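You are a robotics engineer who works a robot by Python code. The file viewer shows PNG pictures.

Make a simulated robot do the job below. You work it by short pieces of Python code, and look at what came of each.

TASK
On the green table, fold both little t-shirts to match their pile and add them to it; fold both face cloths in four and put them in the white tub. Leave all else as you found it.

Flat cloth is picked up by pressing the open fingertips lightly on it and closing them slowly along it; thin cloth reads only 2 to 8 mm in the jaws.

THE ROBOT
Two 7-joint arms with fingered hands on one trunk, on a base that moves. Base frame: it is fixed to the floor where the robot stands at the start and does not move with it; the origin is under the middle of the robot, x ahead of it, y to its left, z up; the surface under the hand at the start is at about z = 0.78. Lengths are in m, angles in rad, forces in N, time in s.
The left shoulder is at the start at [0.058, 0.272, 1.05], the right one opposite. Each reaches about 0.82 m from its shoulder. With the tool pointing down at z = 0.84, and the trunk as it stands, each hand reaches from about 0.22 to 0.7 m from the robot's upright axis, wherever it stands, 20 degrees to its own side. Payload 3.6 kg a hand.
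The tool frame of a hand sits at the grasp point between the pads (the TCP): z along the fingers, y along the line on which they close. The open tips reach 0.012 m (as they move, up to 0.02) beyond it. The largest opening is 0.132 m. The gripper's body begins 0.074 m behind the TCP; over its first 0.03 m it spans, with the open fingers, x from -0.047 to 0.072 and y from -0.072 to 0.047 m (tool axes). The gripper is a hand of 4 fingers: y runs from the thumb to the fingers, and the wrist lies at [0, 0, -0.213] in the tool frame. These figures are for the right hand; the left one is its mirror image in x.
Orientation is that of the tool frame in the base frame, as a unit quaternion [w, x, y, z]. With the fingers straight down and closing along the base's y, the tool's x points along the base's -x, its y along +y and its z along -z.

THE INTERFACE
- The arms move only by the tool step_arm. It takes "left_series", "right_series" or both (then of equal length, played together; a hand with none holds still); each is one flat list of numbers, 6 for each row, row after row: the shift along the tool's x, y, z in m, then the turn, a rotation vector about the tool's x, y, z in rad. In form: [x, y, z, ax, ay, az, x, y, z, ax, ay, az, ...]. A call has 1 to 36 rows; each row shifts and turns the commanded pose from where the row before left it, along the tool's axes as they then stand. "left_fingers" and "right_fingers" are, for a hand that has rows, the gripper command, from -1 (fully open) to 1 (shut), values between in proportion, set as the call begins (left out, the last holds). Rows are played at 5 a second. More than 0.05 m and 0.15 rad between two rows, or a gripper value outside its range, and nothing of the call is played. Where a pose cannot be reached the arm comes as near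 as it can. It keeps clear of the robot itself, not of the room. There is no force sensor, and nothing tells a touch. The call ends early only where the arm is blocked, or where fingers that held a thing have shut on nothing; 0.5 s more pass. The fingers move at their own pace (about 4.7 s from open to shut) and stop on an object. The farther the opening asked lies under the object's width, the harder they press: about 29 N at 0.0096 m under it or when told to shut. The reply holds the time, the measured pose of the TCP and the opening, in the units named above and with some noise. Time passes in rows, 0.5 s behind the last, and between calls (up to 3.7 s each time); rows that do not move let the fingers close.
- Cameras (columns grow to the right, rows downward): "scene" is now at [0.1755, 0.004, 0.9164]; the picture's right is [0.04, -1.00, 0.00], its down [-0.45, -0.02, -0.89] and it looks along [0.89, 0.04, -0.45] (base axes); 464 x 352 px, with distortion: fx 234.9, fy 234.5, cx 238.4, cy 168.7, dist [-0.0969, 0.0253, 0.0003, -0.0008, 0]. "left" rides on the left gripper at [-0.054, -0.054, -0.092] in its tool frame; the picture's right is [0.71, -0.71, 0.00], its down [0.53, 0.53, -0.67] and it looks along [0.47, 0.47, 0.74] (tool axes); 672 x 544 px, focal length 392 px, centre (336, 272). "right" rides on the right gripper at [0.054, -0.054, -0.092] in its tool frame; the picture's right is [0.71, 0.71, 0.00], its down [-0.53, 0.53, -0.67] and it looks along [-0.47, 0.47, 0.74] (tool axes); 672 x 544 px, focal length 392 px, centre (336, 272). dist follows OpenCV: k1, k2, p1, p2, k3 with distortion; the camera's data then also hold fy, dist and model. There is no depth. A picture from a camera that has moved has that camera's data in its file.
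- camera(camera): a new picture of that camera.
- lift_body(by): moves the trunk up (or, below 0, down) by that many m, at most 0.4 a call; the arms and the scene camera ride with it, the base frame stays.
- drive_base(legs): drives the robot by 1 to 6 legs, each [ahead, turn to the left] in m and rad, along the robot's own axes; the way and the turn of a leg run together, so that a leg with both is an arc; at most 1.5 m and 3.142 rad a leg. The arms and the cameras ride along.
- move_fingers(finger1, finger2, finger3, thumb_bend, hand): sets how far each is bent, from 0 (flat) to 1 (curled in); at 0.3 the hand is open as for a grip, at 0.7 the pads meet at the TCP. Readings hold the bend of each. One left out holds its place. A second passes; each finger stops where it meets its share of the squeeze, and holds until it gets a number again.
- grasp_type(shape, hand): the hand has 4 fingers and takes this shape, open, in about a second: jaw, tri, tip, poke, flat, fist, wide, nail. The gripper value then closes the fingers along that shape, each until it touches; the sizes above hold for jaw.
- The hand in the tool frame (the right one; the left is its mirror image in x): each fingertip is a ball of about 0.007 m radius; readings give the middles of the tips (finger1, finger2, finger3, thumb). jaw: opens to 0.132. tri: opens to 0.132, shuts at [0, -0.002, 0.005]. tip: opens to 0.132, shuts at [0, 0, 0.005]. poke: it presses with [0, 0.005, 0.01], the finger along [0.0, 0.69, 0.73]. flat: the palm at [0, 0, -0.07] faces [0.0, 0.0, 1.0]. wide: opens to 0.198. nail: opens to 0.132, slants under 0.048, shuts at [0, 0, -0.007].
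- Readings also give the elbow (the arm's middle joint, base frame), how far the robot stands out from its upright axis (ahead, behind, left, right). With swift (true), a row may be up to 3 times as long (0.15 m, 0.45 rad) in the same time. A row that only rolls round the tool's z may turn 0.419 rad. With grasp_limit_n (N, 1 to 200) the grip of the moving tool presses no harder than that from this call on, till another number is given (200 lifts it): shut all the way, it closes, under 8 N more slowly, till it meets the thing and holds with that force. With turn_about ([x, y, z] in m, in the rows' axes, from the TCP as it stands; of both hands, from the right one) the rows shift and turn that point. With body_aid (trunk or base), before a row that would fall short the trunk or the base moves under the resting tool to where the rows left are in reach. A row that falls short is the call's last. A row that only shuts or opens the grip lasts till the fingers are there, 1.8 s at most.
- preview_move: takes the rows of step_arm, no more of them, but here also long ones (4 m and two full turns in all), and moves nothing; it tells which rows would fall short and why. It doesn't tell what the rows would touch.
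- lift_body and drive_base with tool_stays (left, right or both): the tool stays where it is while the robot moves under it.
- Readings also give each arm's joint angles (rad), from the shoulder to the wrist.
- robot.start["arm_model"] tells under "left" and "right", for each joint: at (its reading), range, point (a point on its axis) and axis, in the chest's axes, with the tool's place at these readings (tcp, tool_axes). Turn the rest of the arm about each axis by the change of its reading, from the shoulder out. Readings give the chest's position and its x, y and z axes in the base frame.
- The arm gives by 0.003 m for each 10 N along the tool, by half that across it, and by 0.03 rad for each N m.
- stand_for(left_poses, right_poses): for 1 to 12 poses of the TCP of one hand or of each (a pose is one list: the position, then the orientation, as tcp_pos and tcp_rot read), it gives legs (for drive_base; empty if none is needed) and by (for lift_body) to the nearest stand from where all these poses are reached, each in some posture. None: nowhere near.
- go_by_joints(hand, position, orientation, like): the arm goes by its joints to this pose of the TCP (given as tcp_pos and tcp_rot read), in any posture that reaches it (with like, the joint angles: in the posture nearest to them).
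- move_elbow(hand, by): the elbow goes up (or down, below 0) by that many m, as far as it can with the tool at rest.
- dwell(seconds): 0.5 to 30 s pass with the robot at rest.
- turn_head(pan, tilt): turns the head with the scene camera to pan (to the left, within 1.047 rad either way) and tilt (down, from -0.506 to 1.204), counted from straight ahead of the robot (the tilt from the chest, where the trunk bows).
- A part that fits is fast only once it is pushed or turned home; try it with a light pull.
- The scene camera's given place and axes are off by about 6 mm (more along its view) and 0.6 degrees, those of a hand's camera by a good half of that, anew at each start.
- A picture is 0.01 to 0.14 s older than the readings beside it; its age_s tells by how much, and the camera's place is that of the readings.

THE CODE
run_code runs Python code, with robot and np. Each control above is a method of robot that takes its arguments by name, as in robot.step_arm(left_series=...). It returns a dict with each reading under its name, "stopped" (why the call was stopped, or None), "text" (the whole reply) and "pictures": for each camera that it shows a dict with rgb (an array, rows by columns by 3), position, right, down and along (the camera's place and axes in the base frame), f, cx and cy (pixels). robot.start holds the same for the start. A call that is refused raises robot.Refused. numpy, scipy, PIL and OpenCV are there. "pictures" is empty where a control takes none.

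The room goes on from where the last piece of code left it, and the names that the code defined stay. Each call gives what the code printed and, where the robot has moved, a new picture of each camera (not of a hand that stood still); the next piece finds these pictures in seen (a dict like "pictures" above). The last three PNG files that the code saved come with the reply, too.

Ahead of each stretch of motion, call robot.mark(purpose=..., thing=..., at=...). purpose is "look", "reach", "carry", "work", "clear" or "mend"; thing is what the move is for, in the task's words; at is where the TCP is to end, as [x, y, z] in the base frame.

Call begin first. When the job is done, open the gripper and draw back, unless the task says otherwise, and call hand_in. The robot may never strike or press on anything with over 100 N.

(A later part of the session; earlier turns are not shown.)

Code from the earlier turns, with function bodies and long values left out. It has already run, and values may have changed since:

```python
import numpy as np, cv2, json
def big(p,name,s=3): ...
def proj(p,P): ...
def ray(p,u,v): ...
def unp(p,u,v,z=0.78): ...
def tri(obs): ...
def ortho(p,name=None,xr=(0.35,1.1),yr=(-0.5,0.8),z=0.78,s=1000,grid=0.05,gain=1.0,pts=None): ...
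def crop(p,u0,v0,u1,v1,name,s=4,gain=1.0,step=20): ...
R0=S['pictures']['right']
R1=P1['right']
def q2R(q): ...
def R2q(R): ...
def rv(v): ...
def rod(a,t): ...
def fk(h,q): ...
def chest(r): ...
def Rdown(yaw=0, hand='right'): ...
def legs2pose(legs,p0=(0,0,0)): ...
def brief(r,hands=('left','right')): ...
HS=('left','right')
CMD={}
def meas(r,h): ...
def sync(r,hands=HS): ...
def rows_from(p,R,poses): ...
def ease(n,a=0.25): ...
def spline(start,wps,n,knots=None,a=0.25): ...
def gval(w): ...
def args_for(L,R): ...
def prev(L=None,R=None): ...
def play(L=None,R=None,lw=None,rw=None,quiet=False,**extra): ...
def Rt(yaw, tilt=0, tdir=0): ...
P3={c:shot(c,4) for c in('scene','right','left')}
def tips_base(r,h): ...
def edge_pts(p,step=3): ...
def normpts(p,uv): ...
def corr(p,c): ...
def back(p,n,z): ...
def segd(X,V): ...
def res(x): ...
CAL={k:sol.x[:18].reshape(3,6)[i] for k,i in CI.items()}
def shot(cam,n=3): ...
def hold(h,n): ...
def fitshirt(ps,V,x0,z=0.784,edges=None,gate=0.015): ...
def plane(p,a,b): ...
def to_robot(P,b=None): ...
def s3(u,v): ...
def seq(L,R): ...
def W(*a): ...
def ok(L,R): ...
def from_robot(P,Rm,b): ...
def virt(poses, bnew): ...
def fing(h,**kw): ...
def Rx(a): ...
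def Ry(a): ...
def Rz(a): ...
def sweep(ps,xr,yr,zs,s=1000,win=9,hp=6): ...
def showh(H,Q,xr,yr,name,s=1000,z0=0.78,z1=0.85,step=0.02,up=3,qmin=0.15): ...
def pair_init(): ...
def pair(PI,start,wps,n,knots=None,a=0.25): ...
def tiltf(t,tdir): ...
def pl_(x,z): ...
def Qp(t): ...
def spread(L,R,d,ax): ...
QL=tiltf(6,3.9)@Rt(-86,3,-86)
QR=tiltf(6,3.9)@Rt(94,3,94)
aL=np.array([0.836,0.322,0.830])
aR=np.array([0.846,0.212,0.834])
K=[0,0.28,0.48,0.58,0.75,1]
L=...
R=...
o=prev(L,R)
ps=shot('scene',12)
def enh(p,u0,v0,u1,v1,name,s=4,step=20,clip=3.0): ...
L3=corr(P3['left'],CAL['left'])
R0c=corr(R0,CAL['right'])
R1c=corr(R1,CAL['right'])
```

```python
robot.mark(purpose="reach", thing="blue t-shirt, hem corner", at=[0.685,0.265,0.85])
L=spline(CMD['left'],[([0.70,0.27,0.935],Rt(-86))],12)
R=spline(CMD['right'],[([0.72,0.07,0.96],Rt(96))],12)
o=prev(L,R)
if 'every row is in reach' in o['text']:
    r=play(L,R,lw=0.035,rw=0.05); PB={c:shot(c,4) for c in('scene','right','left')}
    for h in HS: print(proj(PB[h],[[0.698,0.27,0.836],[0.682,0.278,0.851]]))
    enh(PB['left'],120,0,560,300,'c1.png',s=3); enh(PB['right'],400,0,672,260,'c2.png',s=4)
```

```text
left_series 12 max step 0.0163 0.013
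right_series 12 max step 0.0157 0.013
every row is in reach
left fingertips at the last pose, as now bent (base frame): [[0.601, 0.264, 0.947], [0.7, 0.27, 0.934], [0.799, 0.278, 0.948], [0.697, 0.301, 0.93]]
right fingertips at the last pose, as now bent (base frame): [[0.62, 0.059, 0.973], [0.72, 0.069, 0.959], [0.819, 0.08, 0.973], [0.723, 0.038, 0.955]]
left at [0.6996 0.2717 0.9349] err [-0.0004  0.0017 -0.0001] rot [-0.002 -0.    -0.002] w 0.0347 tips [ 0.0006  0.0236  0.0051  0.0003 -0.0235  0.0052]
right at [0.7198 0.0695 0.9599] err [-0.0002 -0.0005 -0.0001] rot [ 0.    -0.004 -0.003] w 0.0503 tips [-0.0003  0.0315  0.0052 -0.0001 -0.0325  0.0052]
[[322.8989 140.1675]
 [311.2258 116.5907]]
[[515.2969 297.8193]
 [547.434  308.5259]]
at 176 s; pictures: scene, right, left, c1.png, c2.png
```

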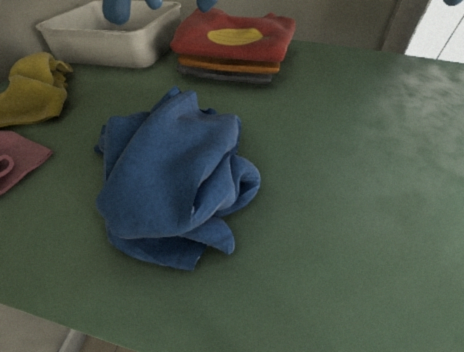

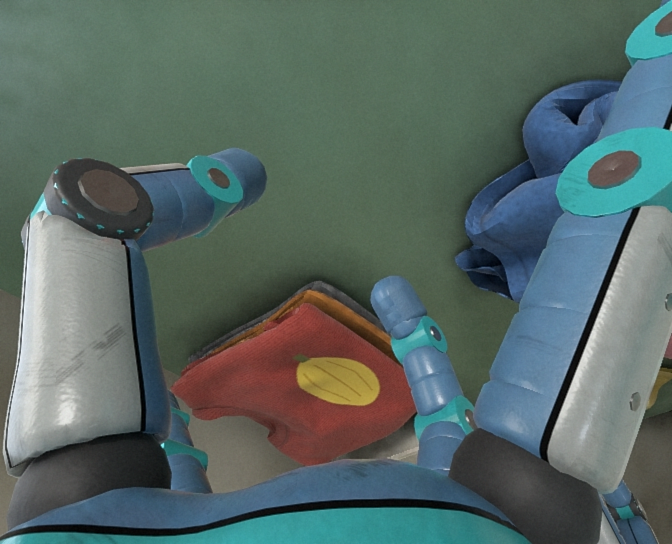

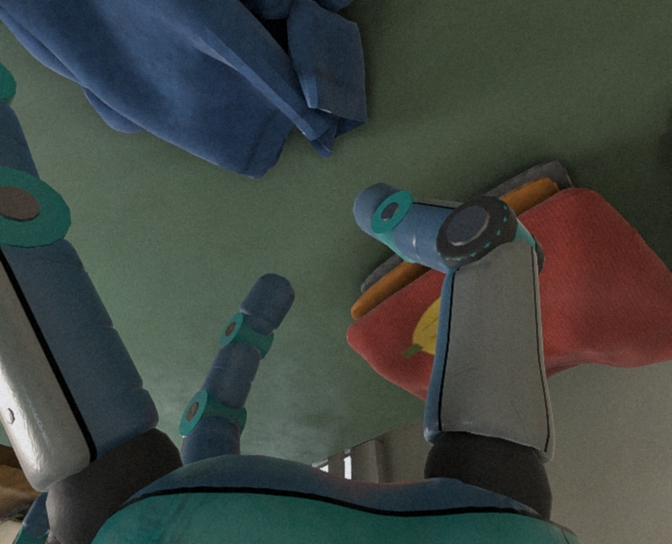

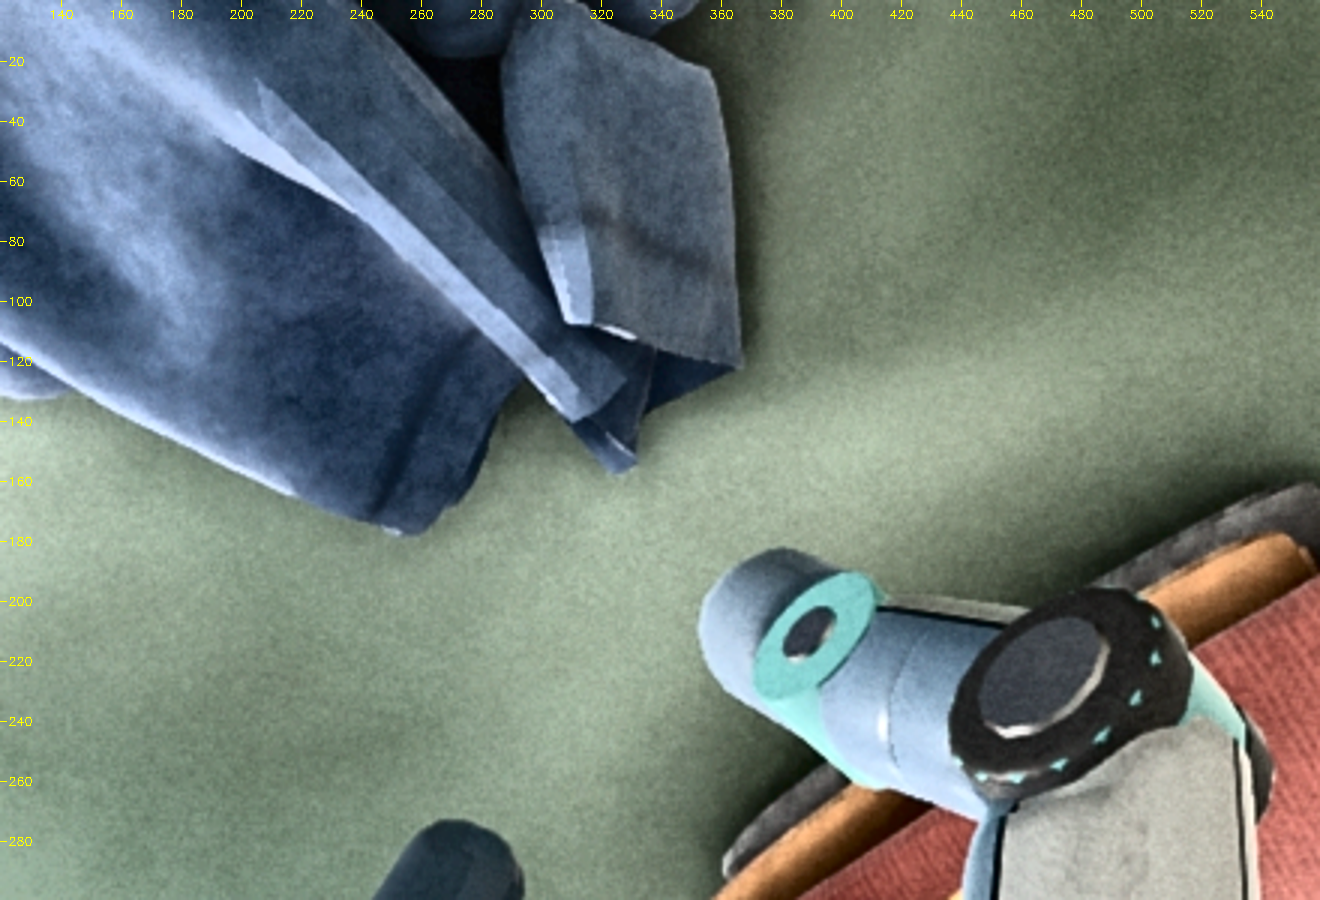

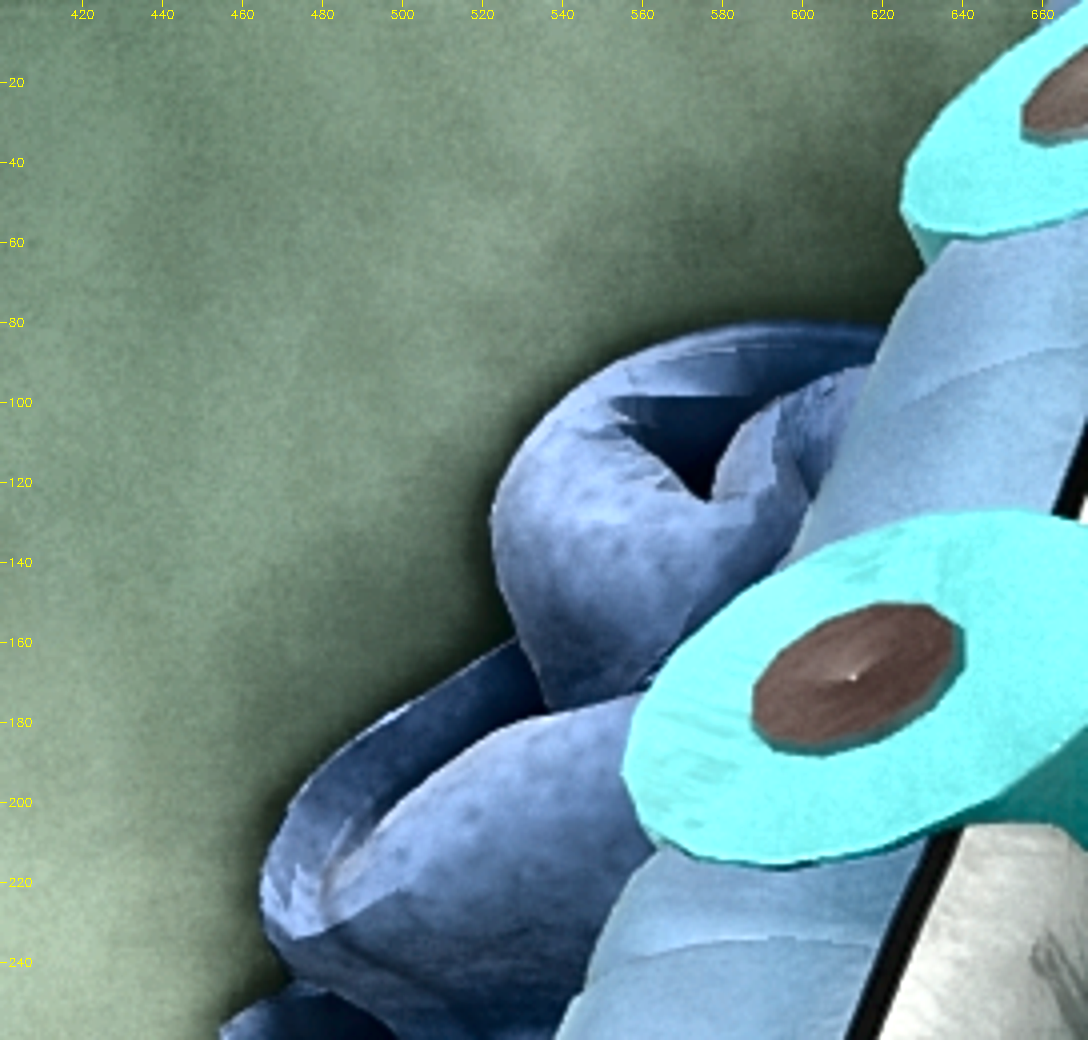

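```python
pl=PB['left']
print('A top',tri([(pl,311,139),(ps,195,93),(L3,226,41)]))
print('A low',tri([(pl,328,126),(L3,221,56)]))
print('2nd',tri([(pl,308,107),(ps,176,87),(L3,232,65)]))
print('2nd low',tri([(pl,367,122),(L3,204,39)]))
print('3rd',tri([(pl,325,156),(ps,210,109),(L3,213,5)]))
crop(pl,150,0,400,190,'c1.png',s=5,gain=2.6)
```

```text
A top (array([0.6952, 0.2644, 0.8352]), [array([0.2, 3.4]), array([-0.4,  0.8]), array([0.3, 0.9])])
A low (array([0.6945, 0.2778, 0.8391]), [array([1.7, 1.4]), array([1. , 0.2])])
2nd (array([0.6803, 0.2786, 0.8495]), [array([1.8, 4.5]), array([0.5, 0.8]), array([1.2, 2. ])])
2nd low (array([0.721 , 0.285 , 0.7938]), [array([2. , 1.5]), array([1.4, 0.2])])
3rd (array([0.7196, 0.2526, 0.798 ]), [array([2.2, 2.1]), array([2.6, 0.6]), array([1.5, 4.7])])
at 176 s; pictures: c1.png
```

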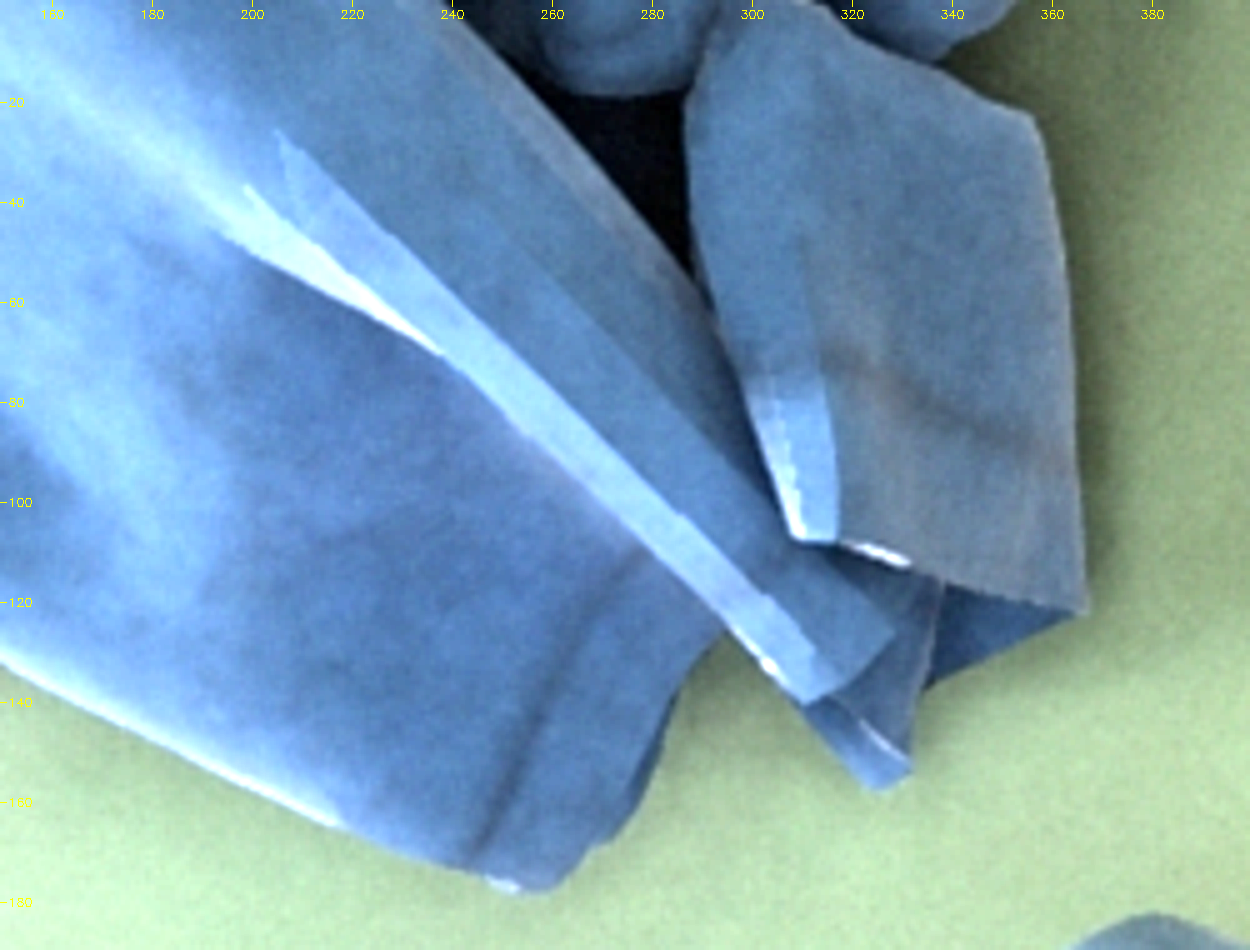

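```python
g=np.array([0.682,0.252,0.824]); Q=tiltf(8,184)@Rt(-86)
L=spline(CMD['left'],[(g+[0.002,-0.004,0.045],Q),(g,Q)],10,a=0.35)
r=play(L,None); pl=shot('left'); crop(pl,150,80,520,380,'c1.png',s=3,gain=2.4); crop(shot('scene'),110,40,300,200,'c2.png',s=5,gain=2.0)
```

```text
left at [0.6819 0.2536 0.8239] err [-0.0001  0.0016 -0.0001] rot [ 0.001  0.001 -0.004] w 0.0347 tips [ 0.0006  0.0236  0.0051  0.0003 -0.0235  0.0052]
at 179 s; pictures: scene, left, c1.png, c2.png
```

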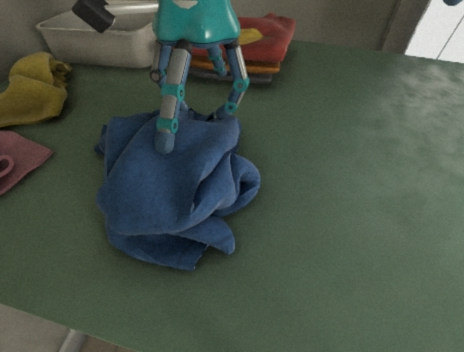

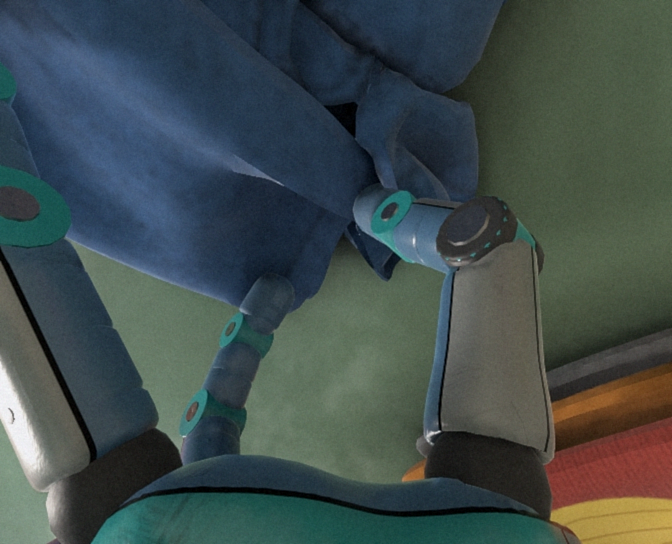

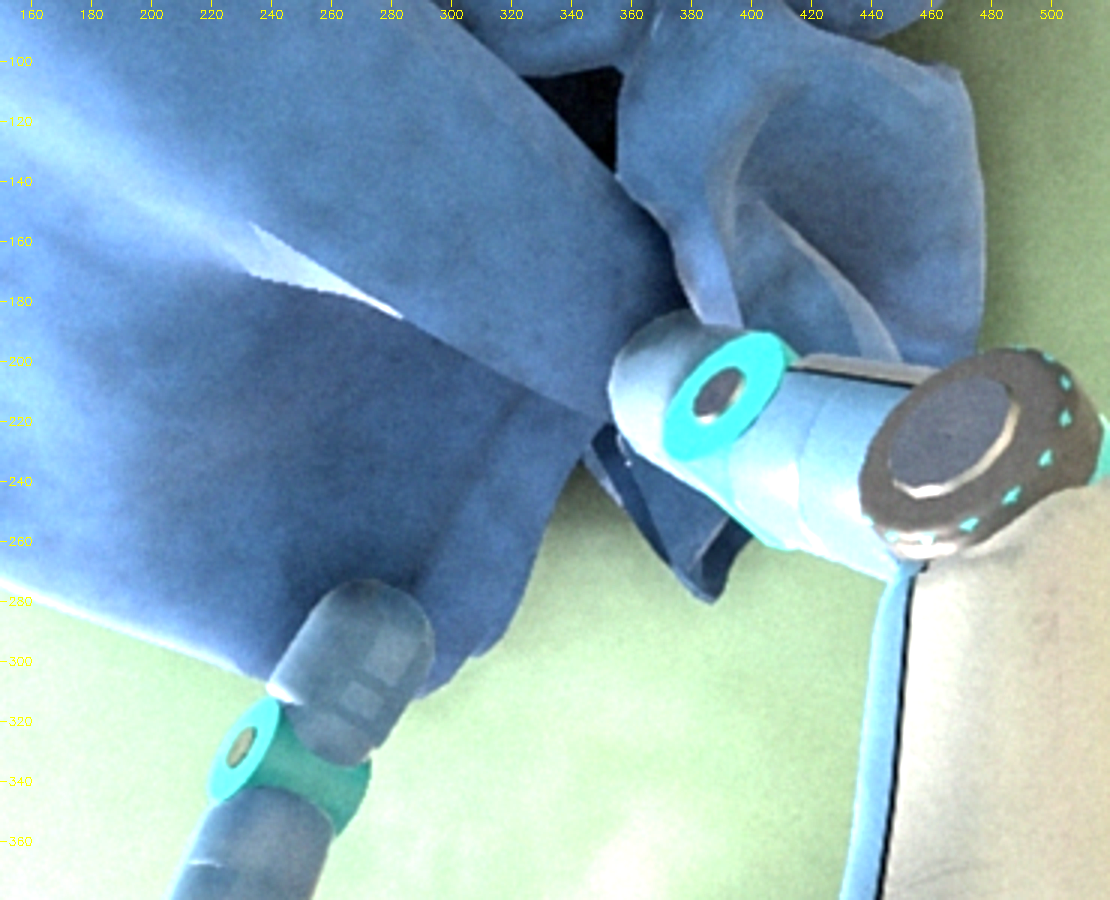

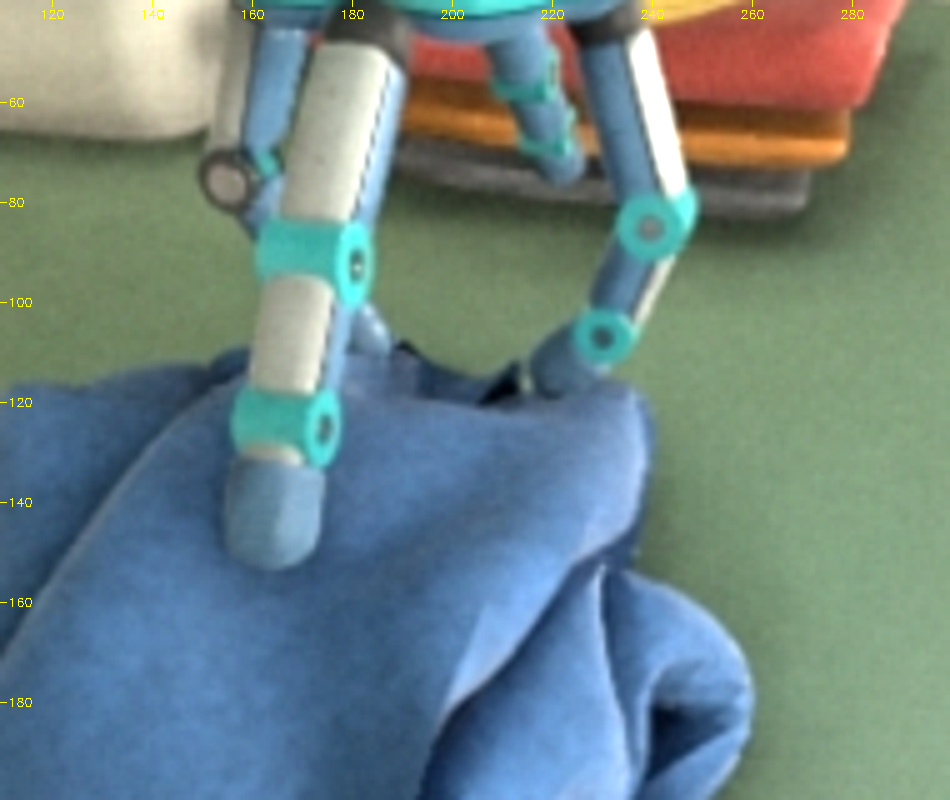

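```python
L=spline(CMD['left'],[(g+[-0.003,0.003,-0.011],Q)],3)
r=play(L,None)
r=play(hold('left',7),None,lw=0); print(r['left_bend'])
L=spline(CMD['left'],[(g+[-0.005,0.0,0.06],Q)],7)
r=play(L,None); pl=shot('left'); crop(pl,150,80,520,380,'c1.png',s=3,gain=2.4); crop(shot('scene'),110,0,300,200,'c2.png',s=5,gain=2.0)
```

```text
left at [0.6785 0.2562 0.8127] err [-0.0005  0.0012 -0.0003] rot [ 0.001  0.001 -0.004] w 0.0347 tips [ 0.0006  0.0236  0.0051  0.0003 -0.0235  0.0052]
left at [0.6784 0.2562 0.8128] err [-0.0006  0.0012 -0.0002] rot [ 0.001  0.001 -0.004] w 0.0 tips [-0.0002  0.0046  0.0092 -0.0007 -0.0003  0.0037]
[0.26, 0.68, 0.27, 0.7]
left at [0.6764 0.2533 0.8839] err [-0.0006  0.0013 -0.0001] rot [ 0.001  0.001 -0.004] w 0.0 tips [ 0.0005  0.0065  0.0061  0.0004 -0.0033  0.0039]
at 185 s; pictures: scene, left, c1.png, c2.png
```

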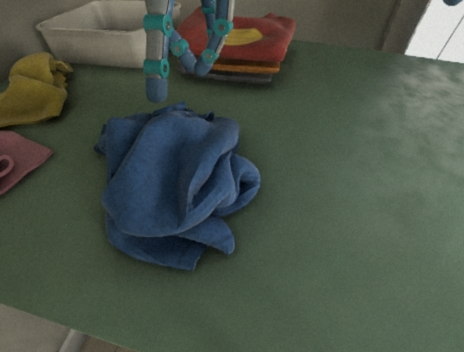

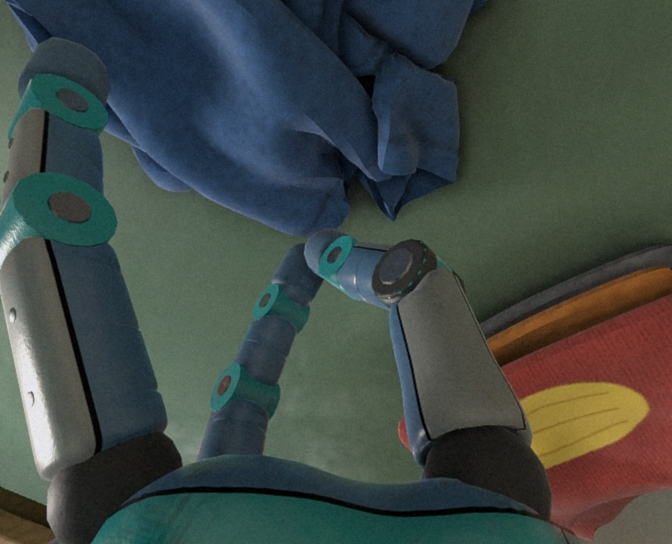

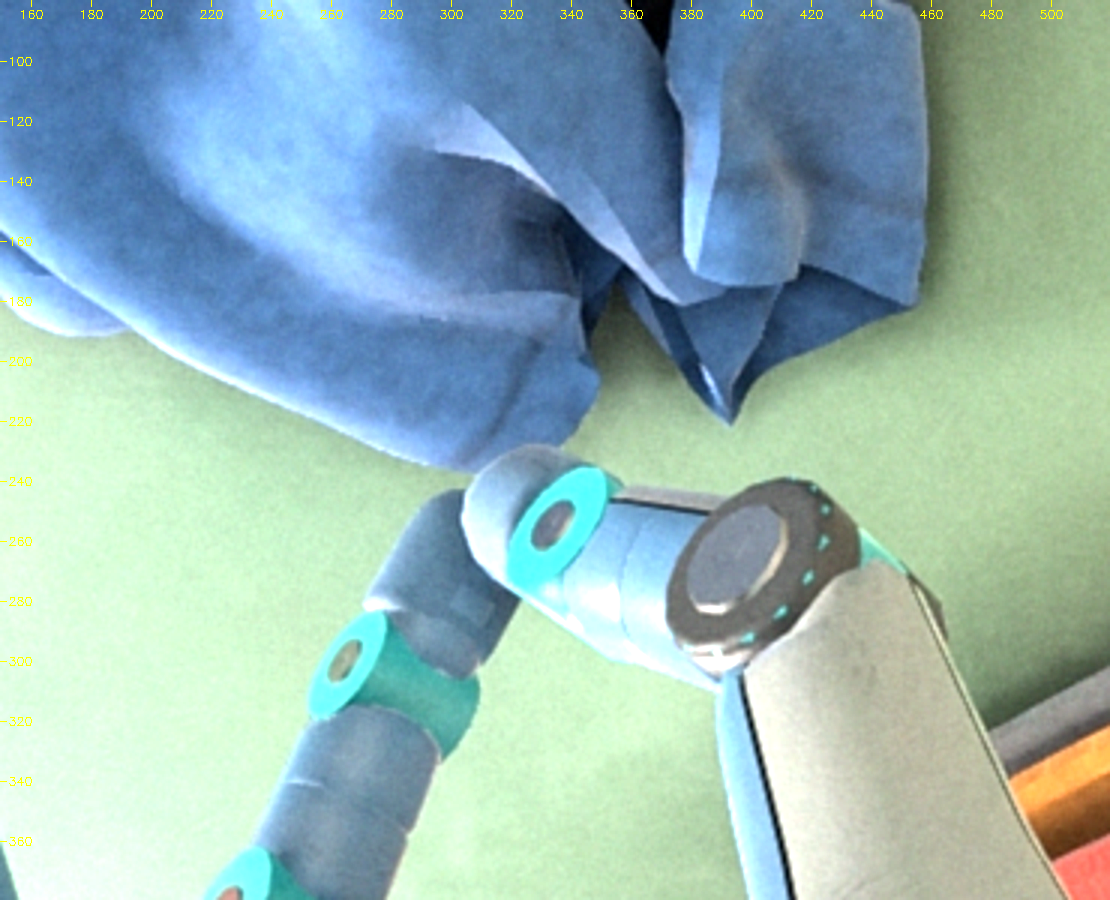

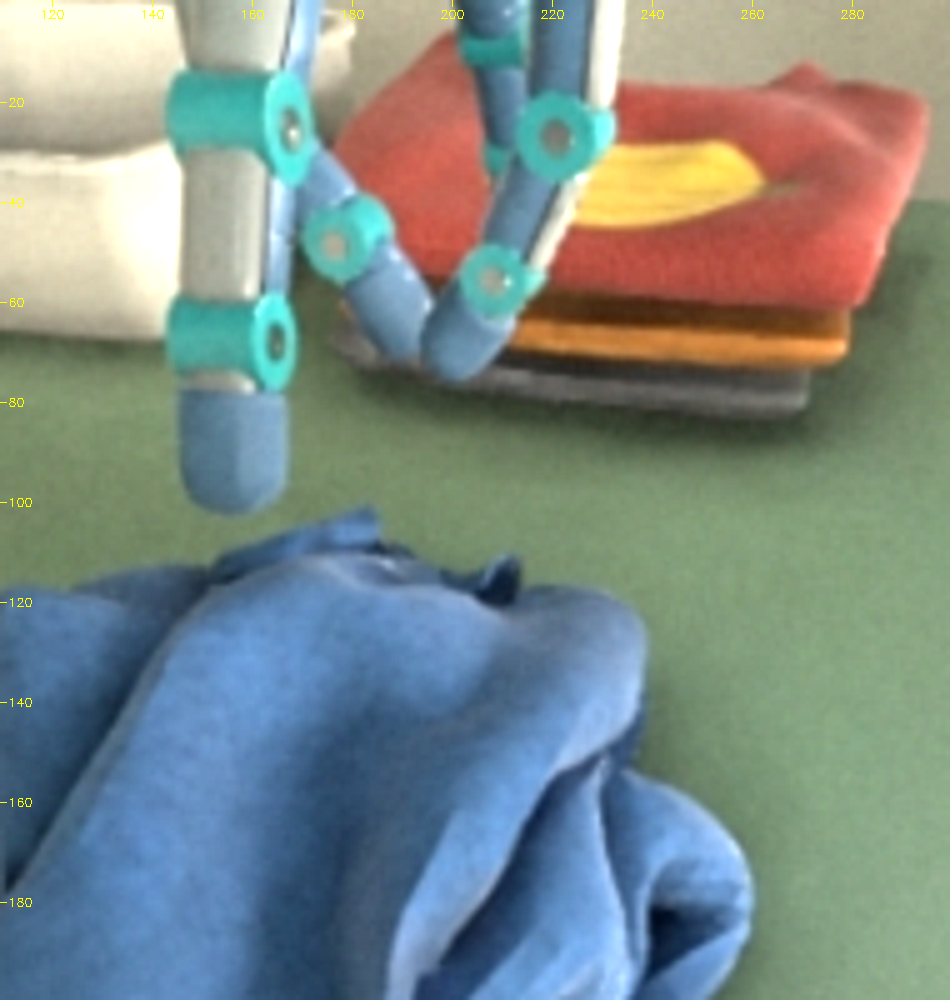

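```python
ps=shot('scene',8); pl=shot('left',5)
enh(ps,140,85,240,140,'c2.png',s=11,step=10); enh(pl,300,30,480,230,'c1.png',s=5)
print('tip',tri([(pl,381,168),(ps,184,102)]))
print('tip2',tri([(pl,414,170),(ps,181,101.5)]))
print('low',tri([(pl,454,180),(PB['left'],367,122)]))
print('3rd',tri([(pl,393,220),(ps,212,111)]))
print('base',tri([(pl,456,85),(PB['left'],356,23)]))
```

```text
tip (array([0.6797, 0.2738, 0.8292]), [array([-0.7,  4.6]), array([-1.3,  0.9])])
tip2 (array([0.6907, 0.2833, 0.8219]), [array([-0.4,  2.2]), array([-0.6,  0.4])])
low (array([0.7111, 0.2908, 0.8119]), [array([-2.4,  7.5]), array([ 1.4, -6.6])])
3rd (array([0.7171, 0.2537, 0.7949]), [array([-0.3,  2.3]), array([-0.7,  0.6])])
base (array([0.6703, 0.3144, 0.8298]), [array([-0.1,  0.3]), array([ 0. , -0.2])])
at 185 s; pictures: c2.png, c1.png
```

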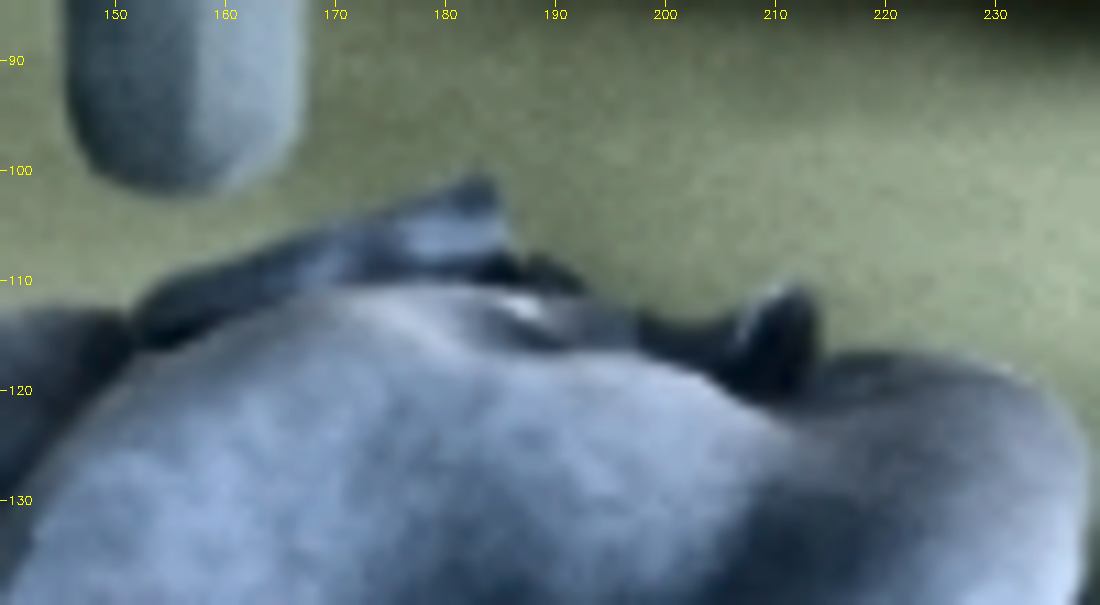

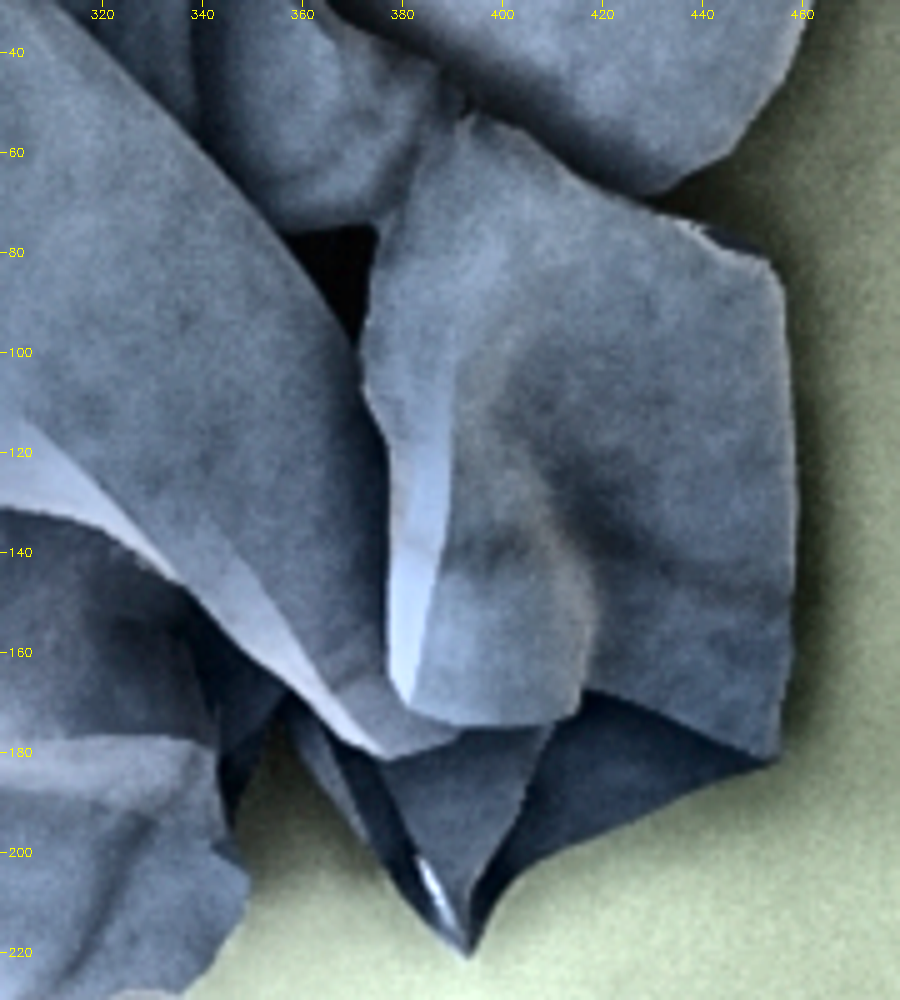

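```python
ortho(pl,'o1.png',xr=(0.62,0.80),yr=(0.18,0.36),z=0.795,s=4500,gain=2.3,grid=0.01)
ortho(PB['left'],'o2.png',xr=(0.62,0.80),yr=(0.18,0.36),z=0.795,s=4500,gain=2.3,grid=0.01)
```

```text
at 185 s; pictures: o1.png, o2.png
```

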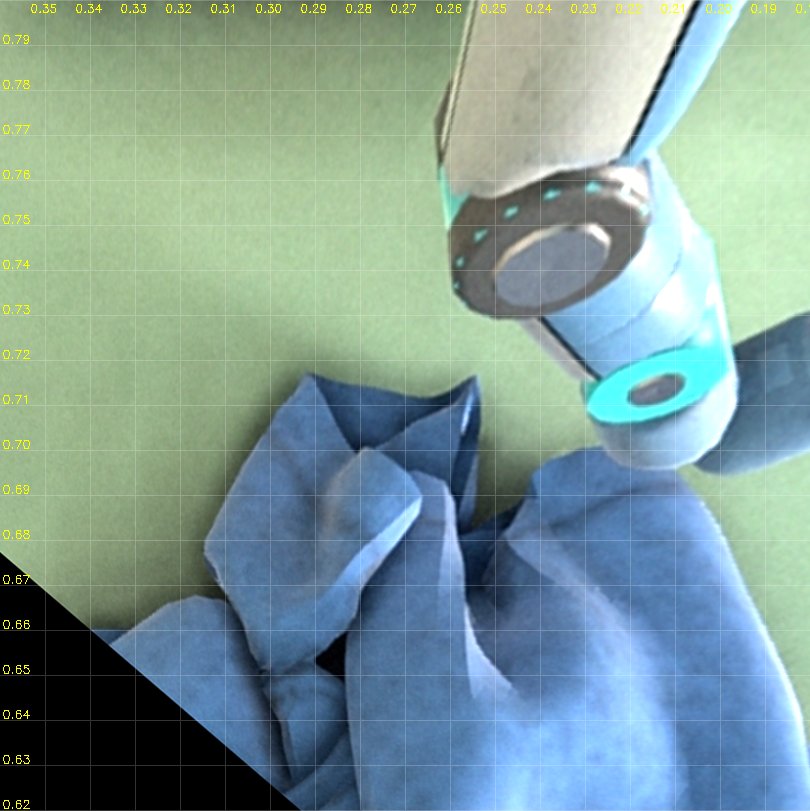

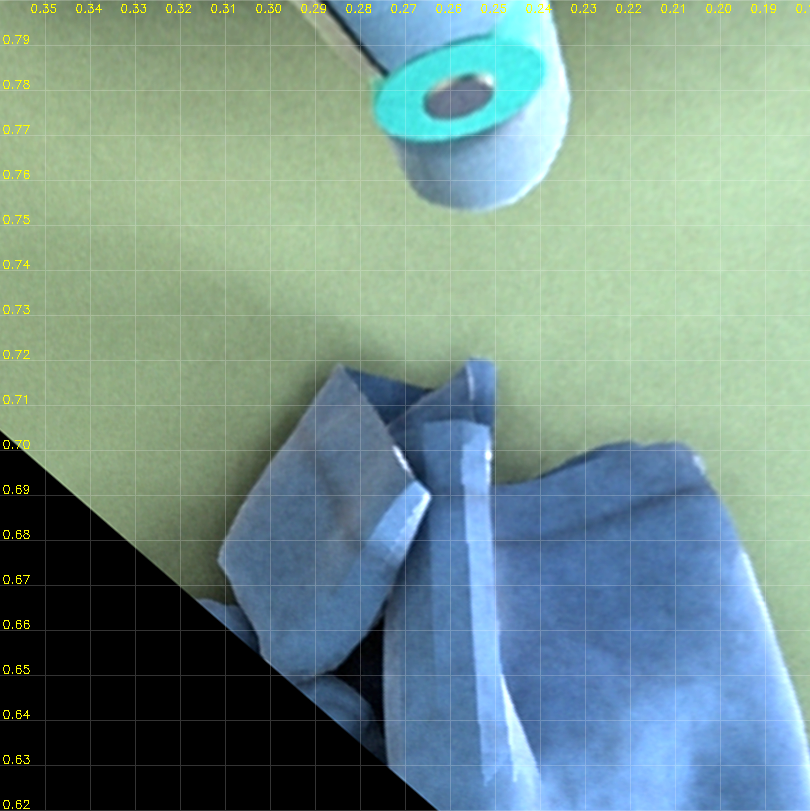

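```python
robot.mark(purpose="mend", thing="blue t-shirt, grip anew at the cuff", at=[0.703,0.273,0.79])
g=np.array([0.703,0.2725,0.789]); Q=tiltf(4,184)@Rt(-88)
L=spline(CMD['left'],[(g+[-0.002,0,0.075],Q),(g+[0,0,0.035],Q),(g,Q)],15,knots=[0,0.4,0.7,1],a=0.25)
r=play(L,None,lw=0.05); crop(shot('left'),150,80,520,380,'c1.png',s=3,gain=2.4)
```

```text
left at [0.7031 0.2727 0.7914] err [0.0001 0.0002 0.0024] rot [ 0.002  0.002 -0.001] w 0.05 tips [-0.0001  0.0313  0.0052  0.0003 -0.0315  0.0056]
at 189 s; pictures: scene, left, c1.png
```

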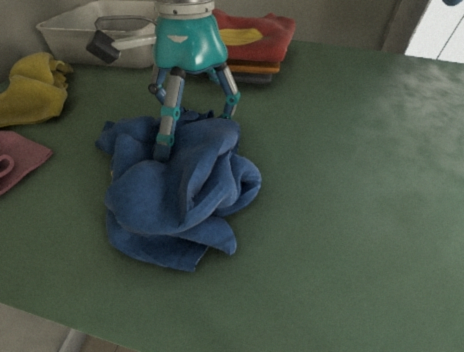

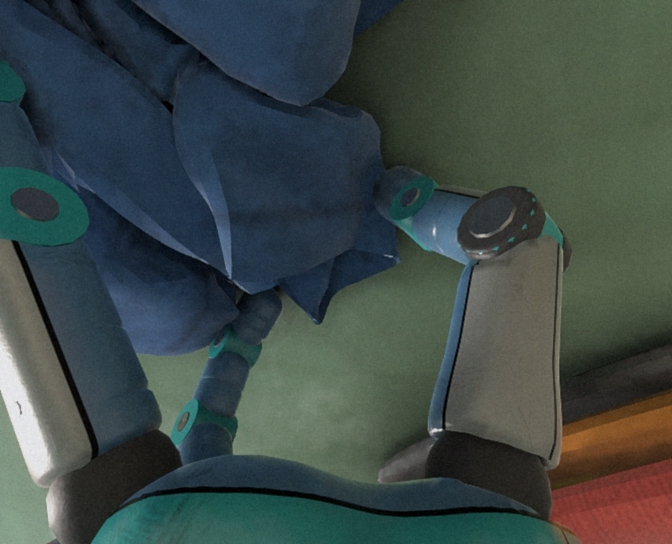

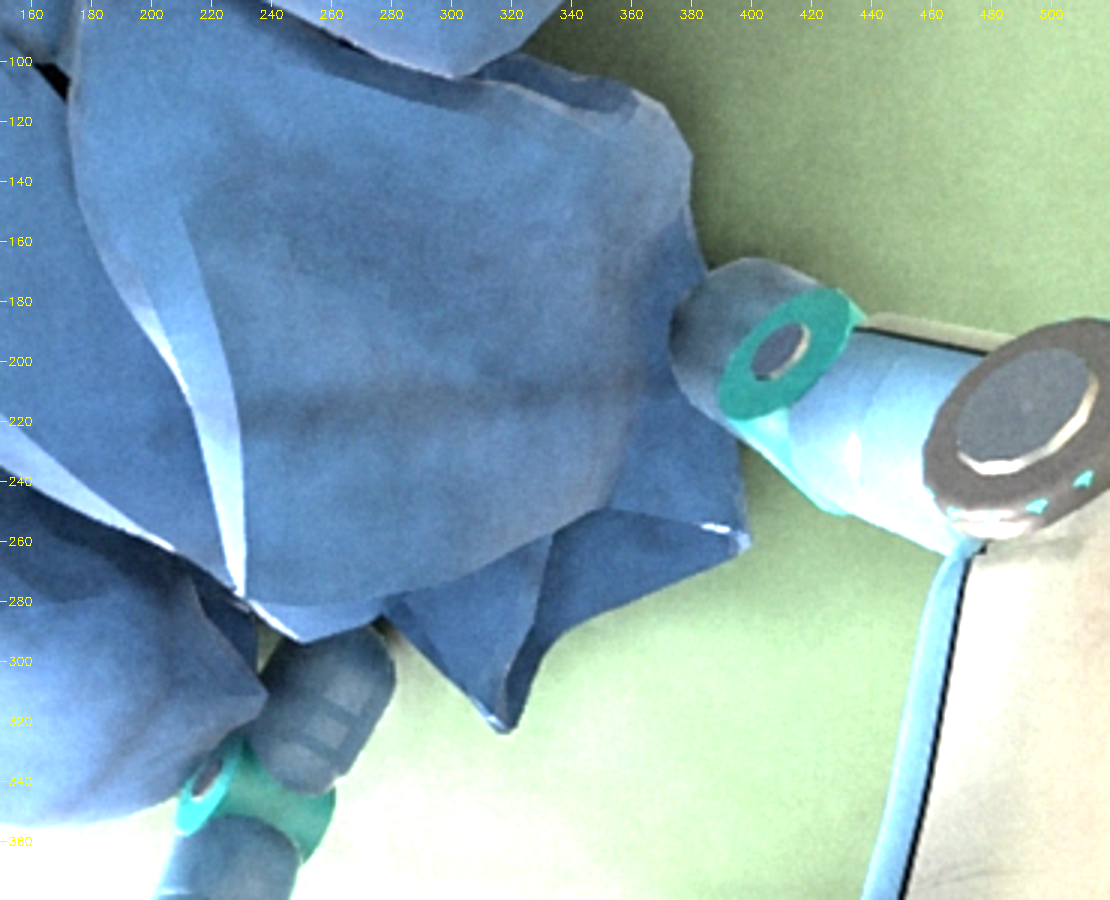

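```python
r=fing('left',finger1=0.0,finger2=0.76,finger3=0.0,thumb_bend=0.76)
robot.mark(purpose="work", thing="blue t-shirt, lift it out of its heap", at=[0.70,0.2,1.35])
L=spline(CMD['left'],[(g+[0.012,0,0.03],Q),(g+[0.015,-0.005,0.12],Rt(-88))],9)
r=play(L,None); crop(shot('left'),100,0,560,380,'c1.png',s=3,gain=2.2); big(shot('scene'),'s1.png')
```

```text
left w 0.0877 bend [0.0, 0.59, 0.0, 0.64] tips [[-0.0978, -0.0005, -0.0107], [0.0003, 0.0224, 0.0072], [0.1, 0.0005, -0.0125], [0.0002, -0.0231, 0.0078]] at [0.7037, 0.2751, 0.7939] None
left at [0.718  0.2685 0.909 ] err [0.    0.001 0.   ] rot [ 0.006  0.008 -0.001] w 0.0884 tips [ 0.0003  0.0224  0.0072 -0.0005 -0.0188  0.0083]
at 192 s; pictures: scene, left, c1.png, s1.png
```

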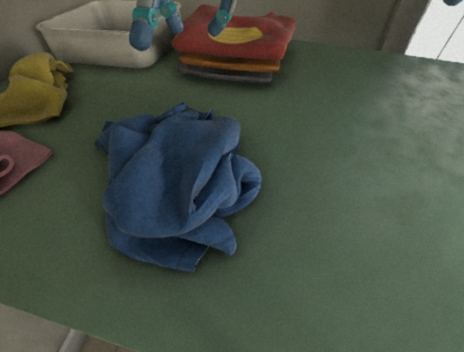

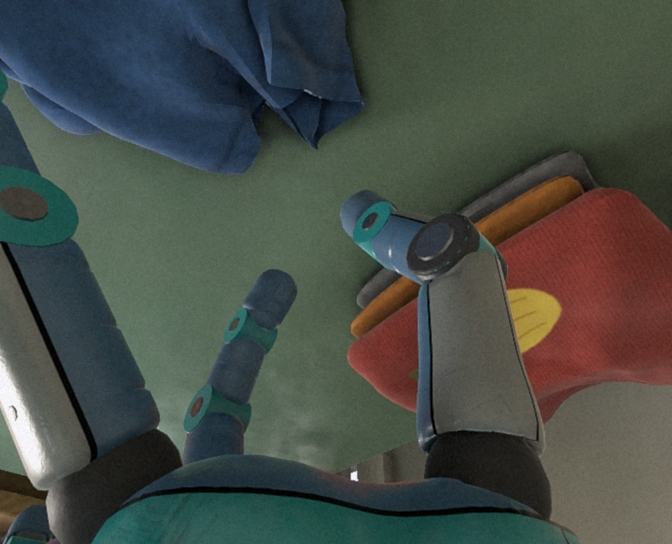

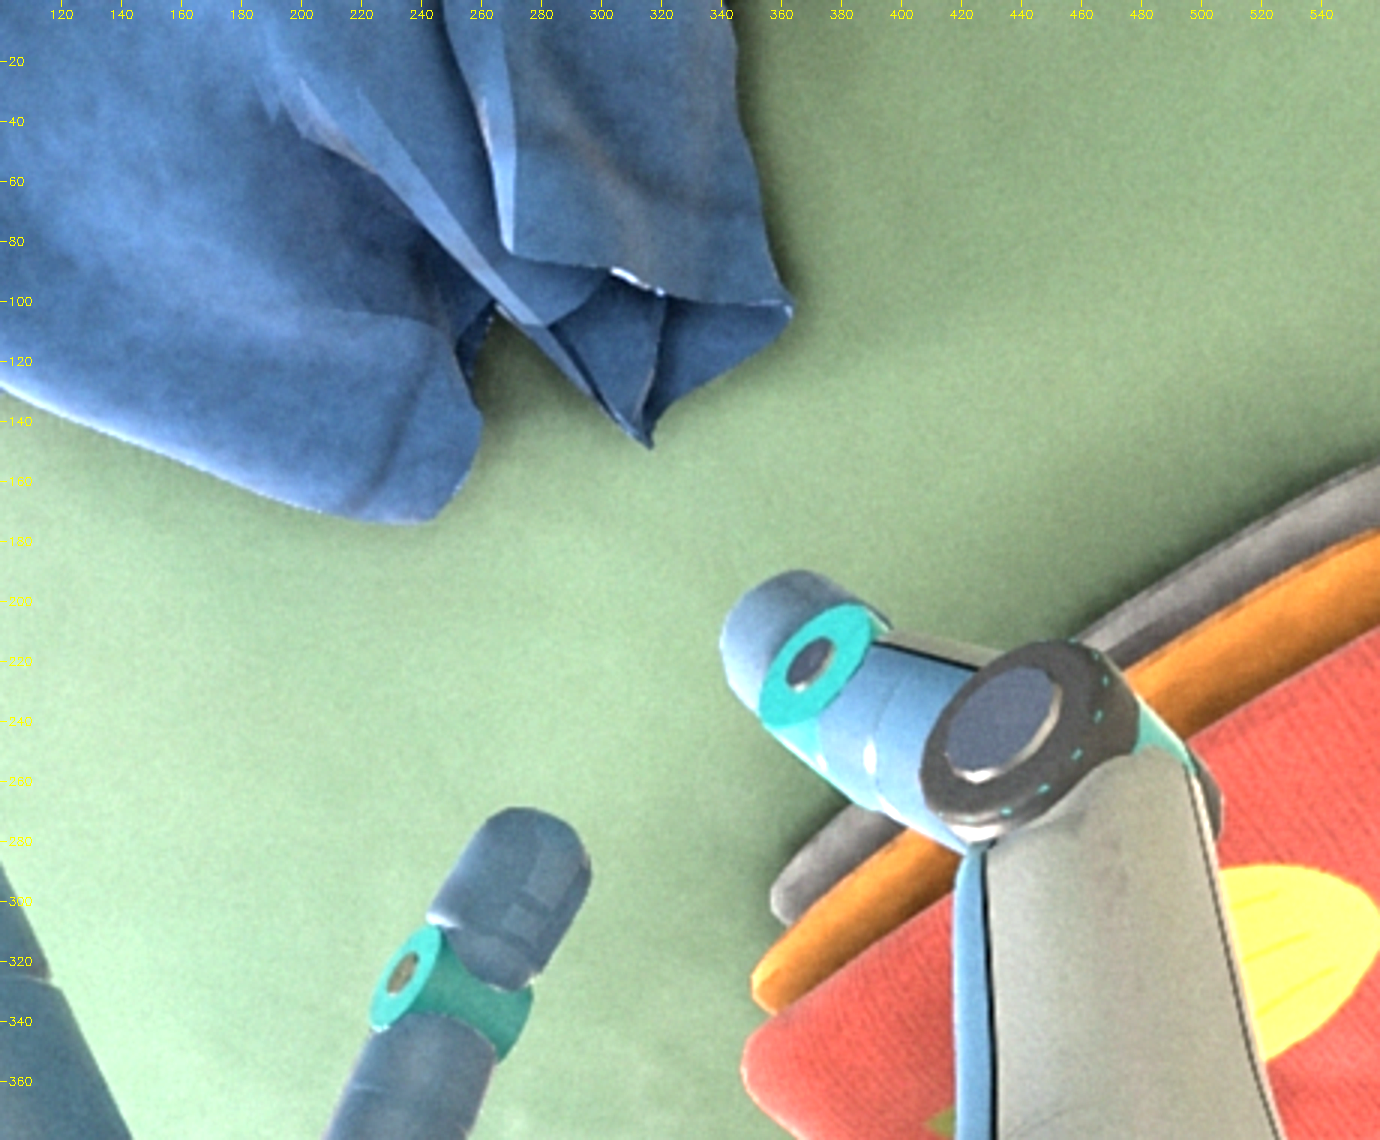

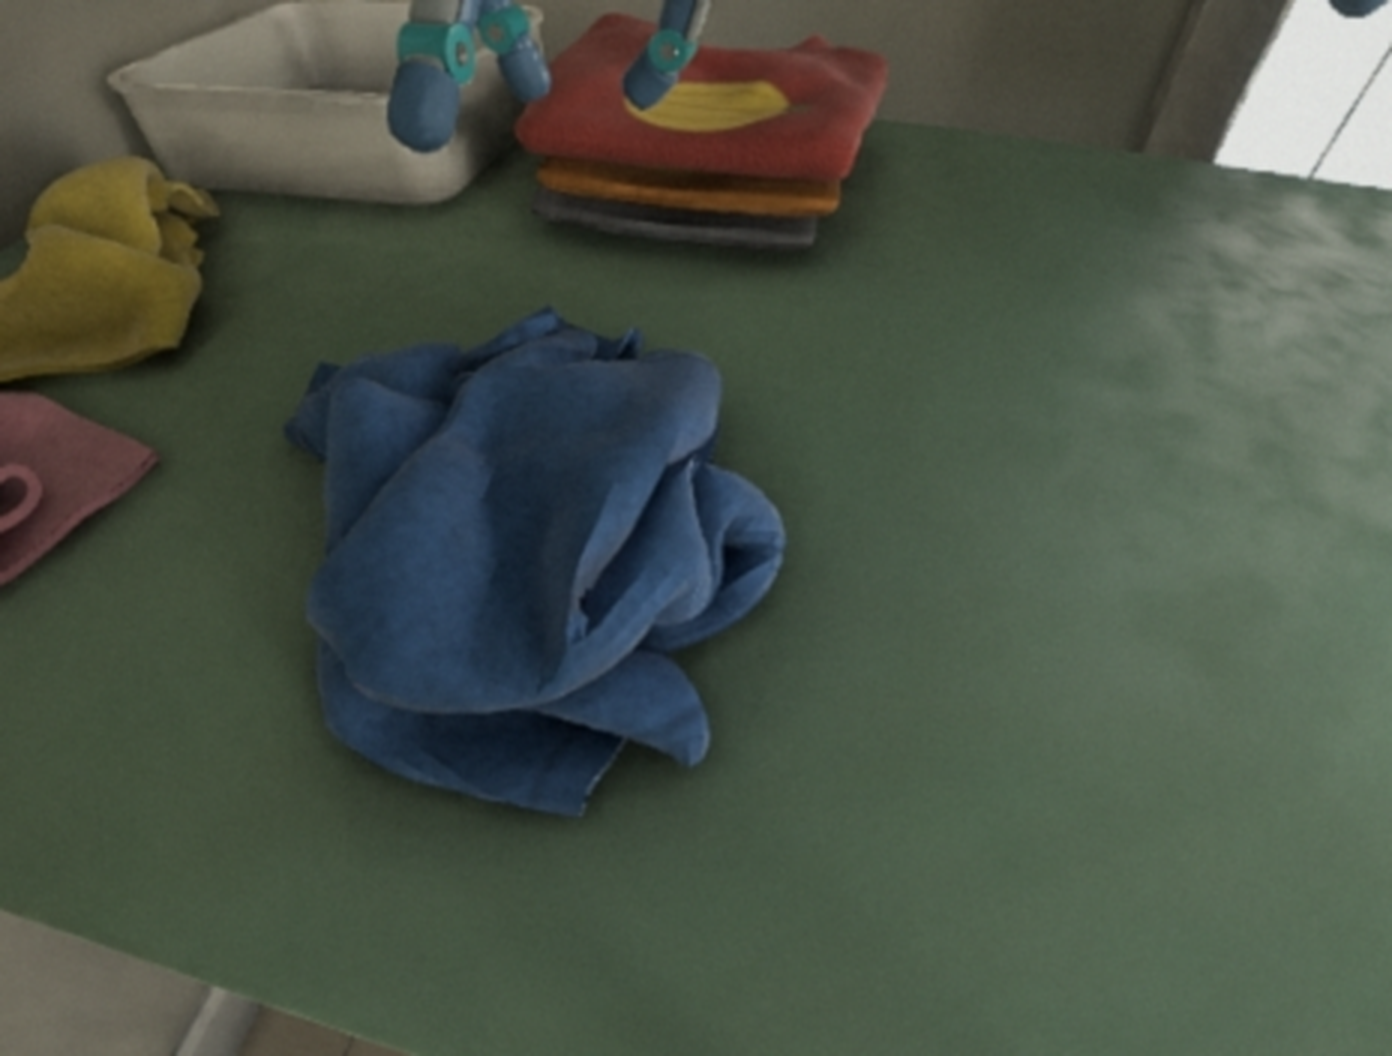

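```python
robot.mark(purpose="mend", thing="blue t-shirt, grip anew at the cuff", at=[0.703,0.273,0.791])
g=np.array([0.702,0.2725,0.791])
L=spline(CMD['left'],[(g+[0.002,0,0.035],Q),(g,Q)],12,a=0.3)
r=play(L,None,lw=0.05)
r=play(hold('left',10),None,lw=0); print(r['left_bend'])
crop(shot('left'),150,80,520,380,'c1.png',s=3,gain=2.4)
```

```text
left at [0.702  0.2729 0.7916] err [-0.      0.0004  0.0006] rot [ 0.002  0.004 -0.001] w 0.0486 tips [ 0.0005  0.032   0.0057 -0.0005 -0.0323  0.0051]
left at [0.702  0.2735 0.7925] err [-0.      0.001   0.0015] rot [ 0.004  0.004 -0.001] w 0.0 tips [-0.0004  0.0098  0.0058  0.0002 -0.0039  0.0065]
[0.09, 0.68, 0.26, 0.7]
at 200 s; pictures: scene, left, c1.png
```

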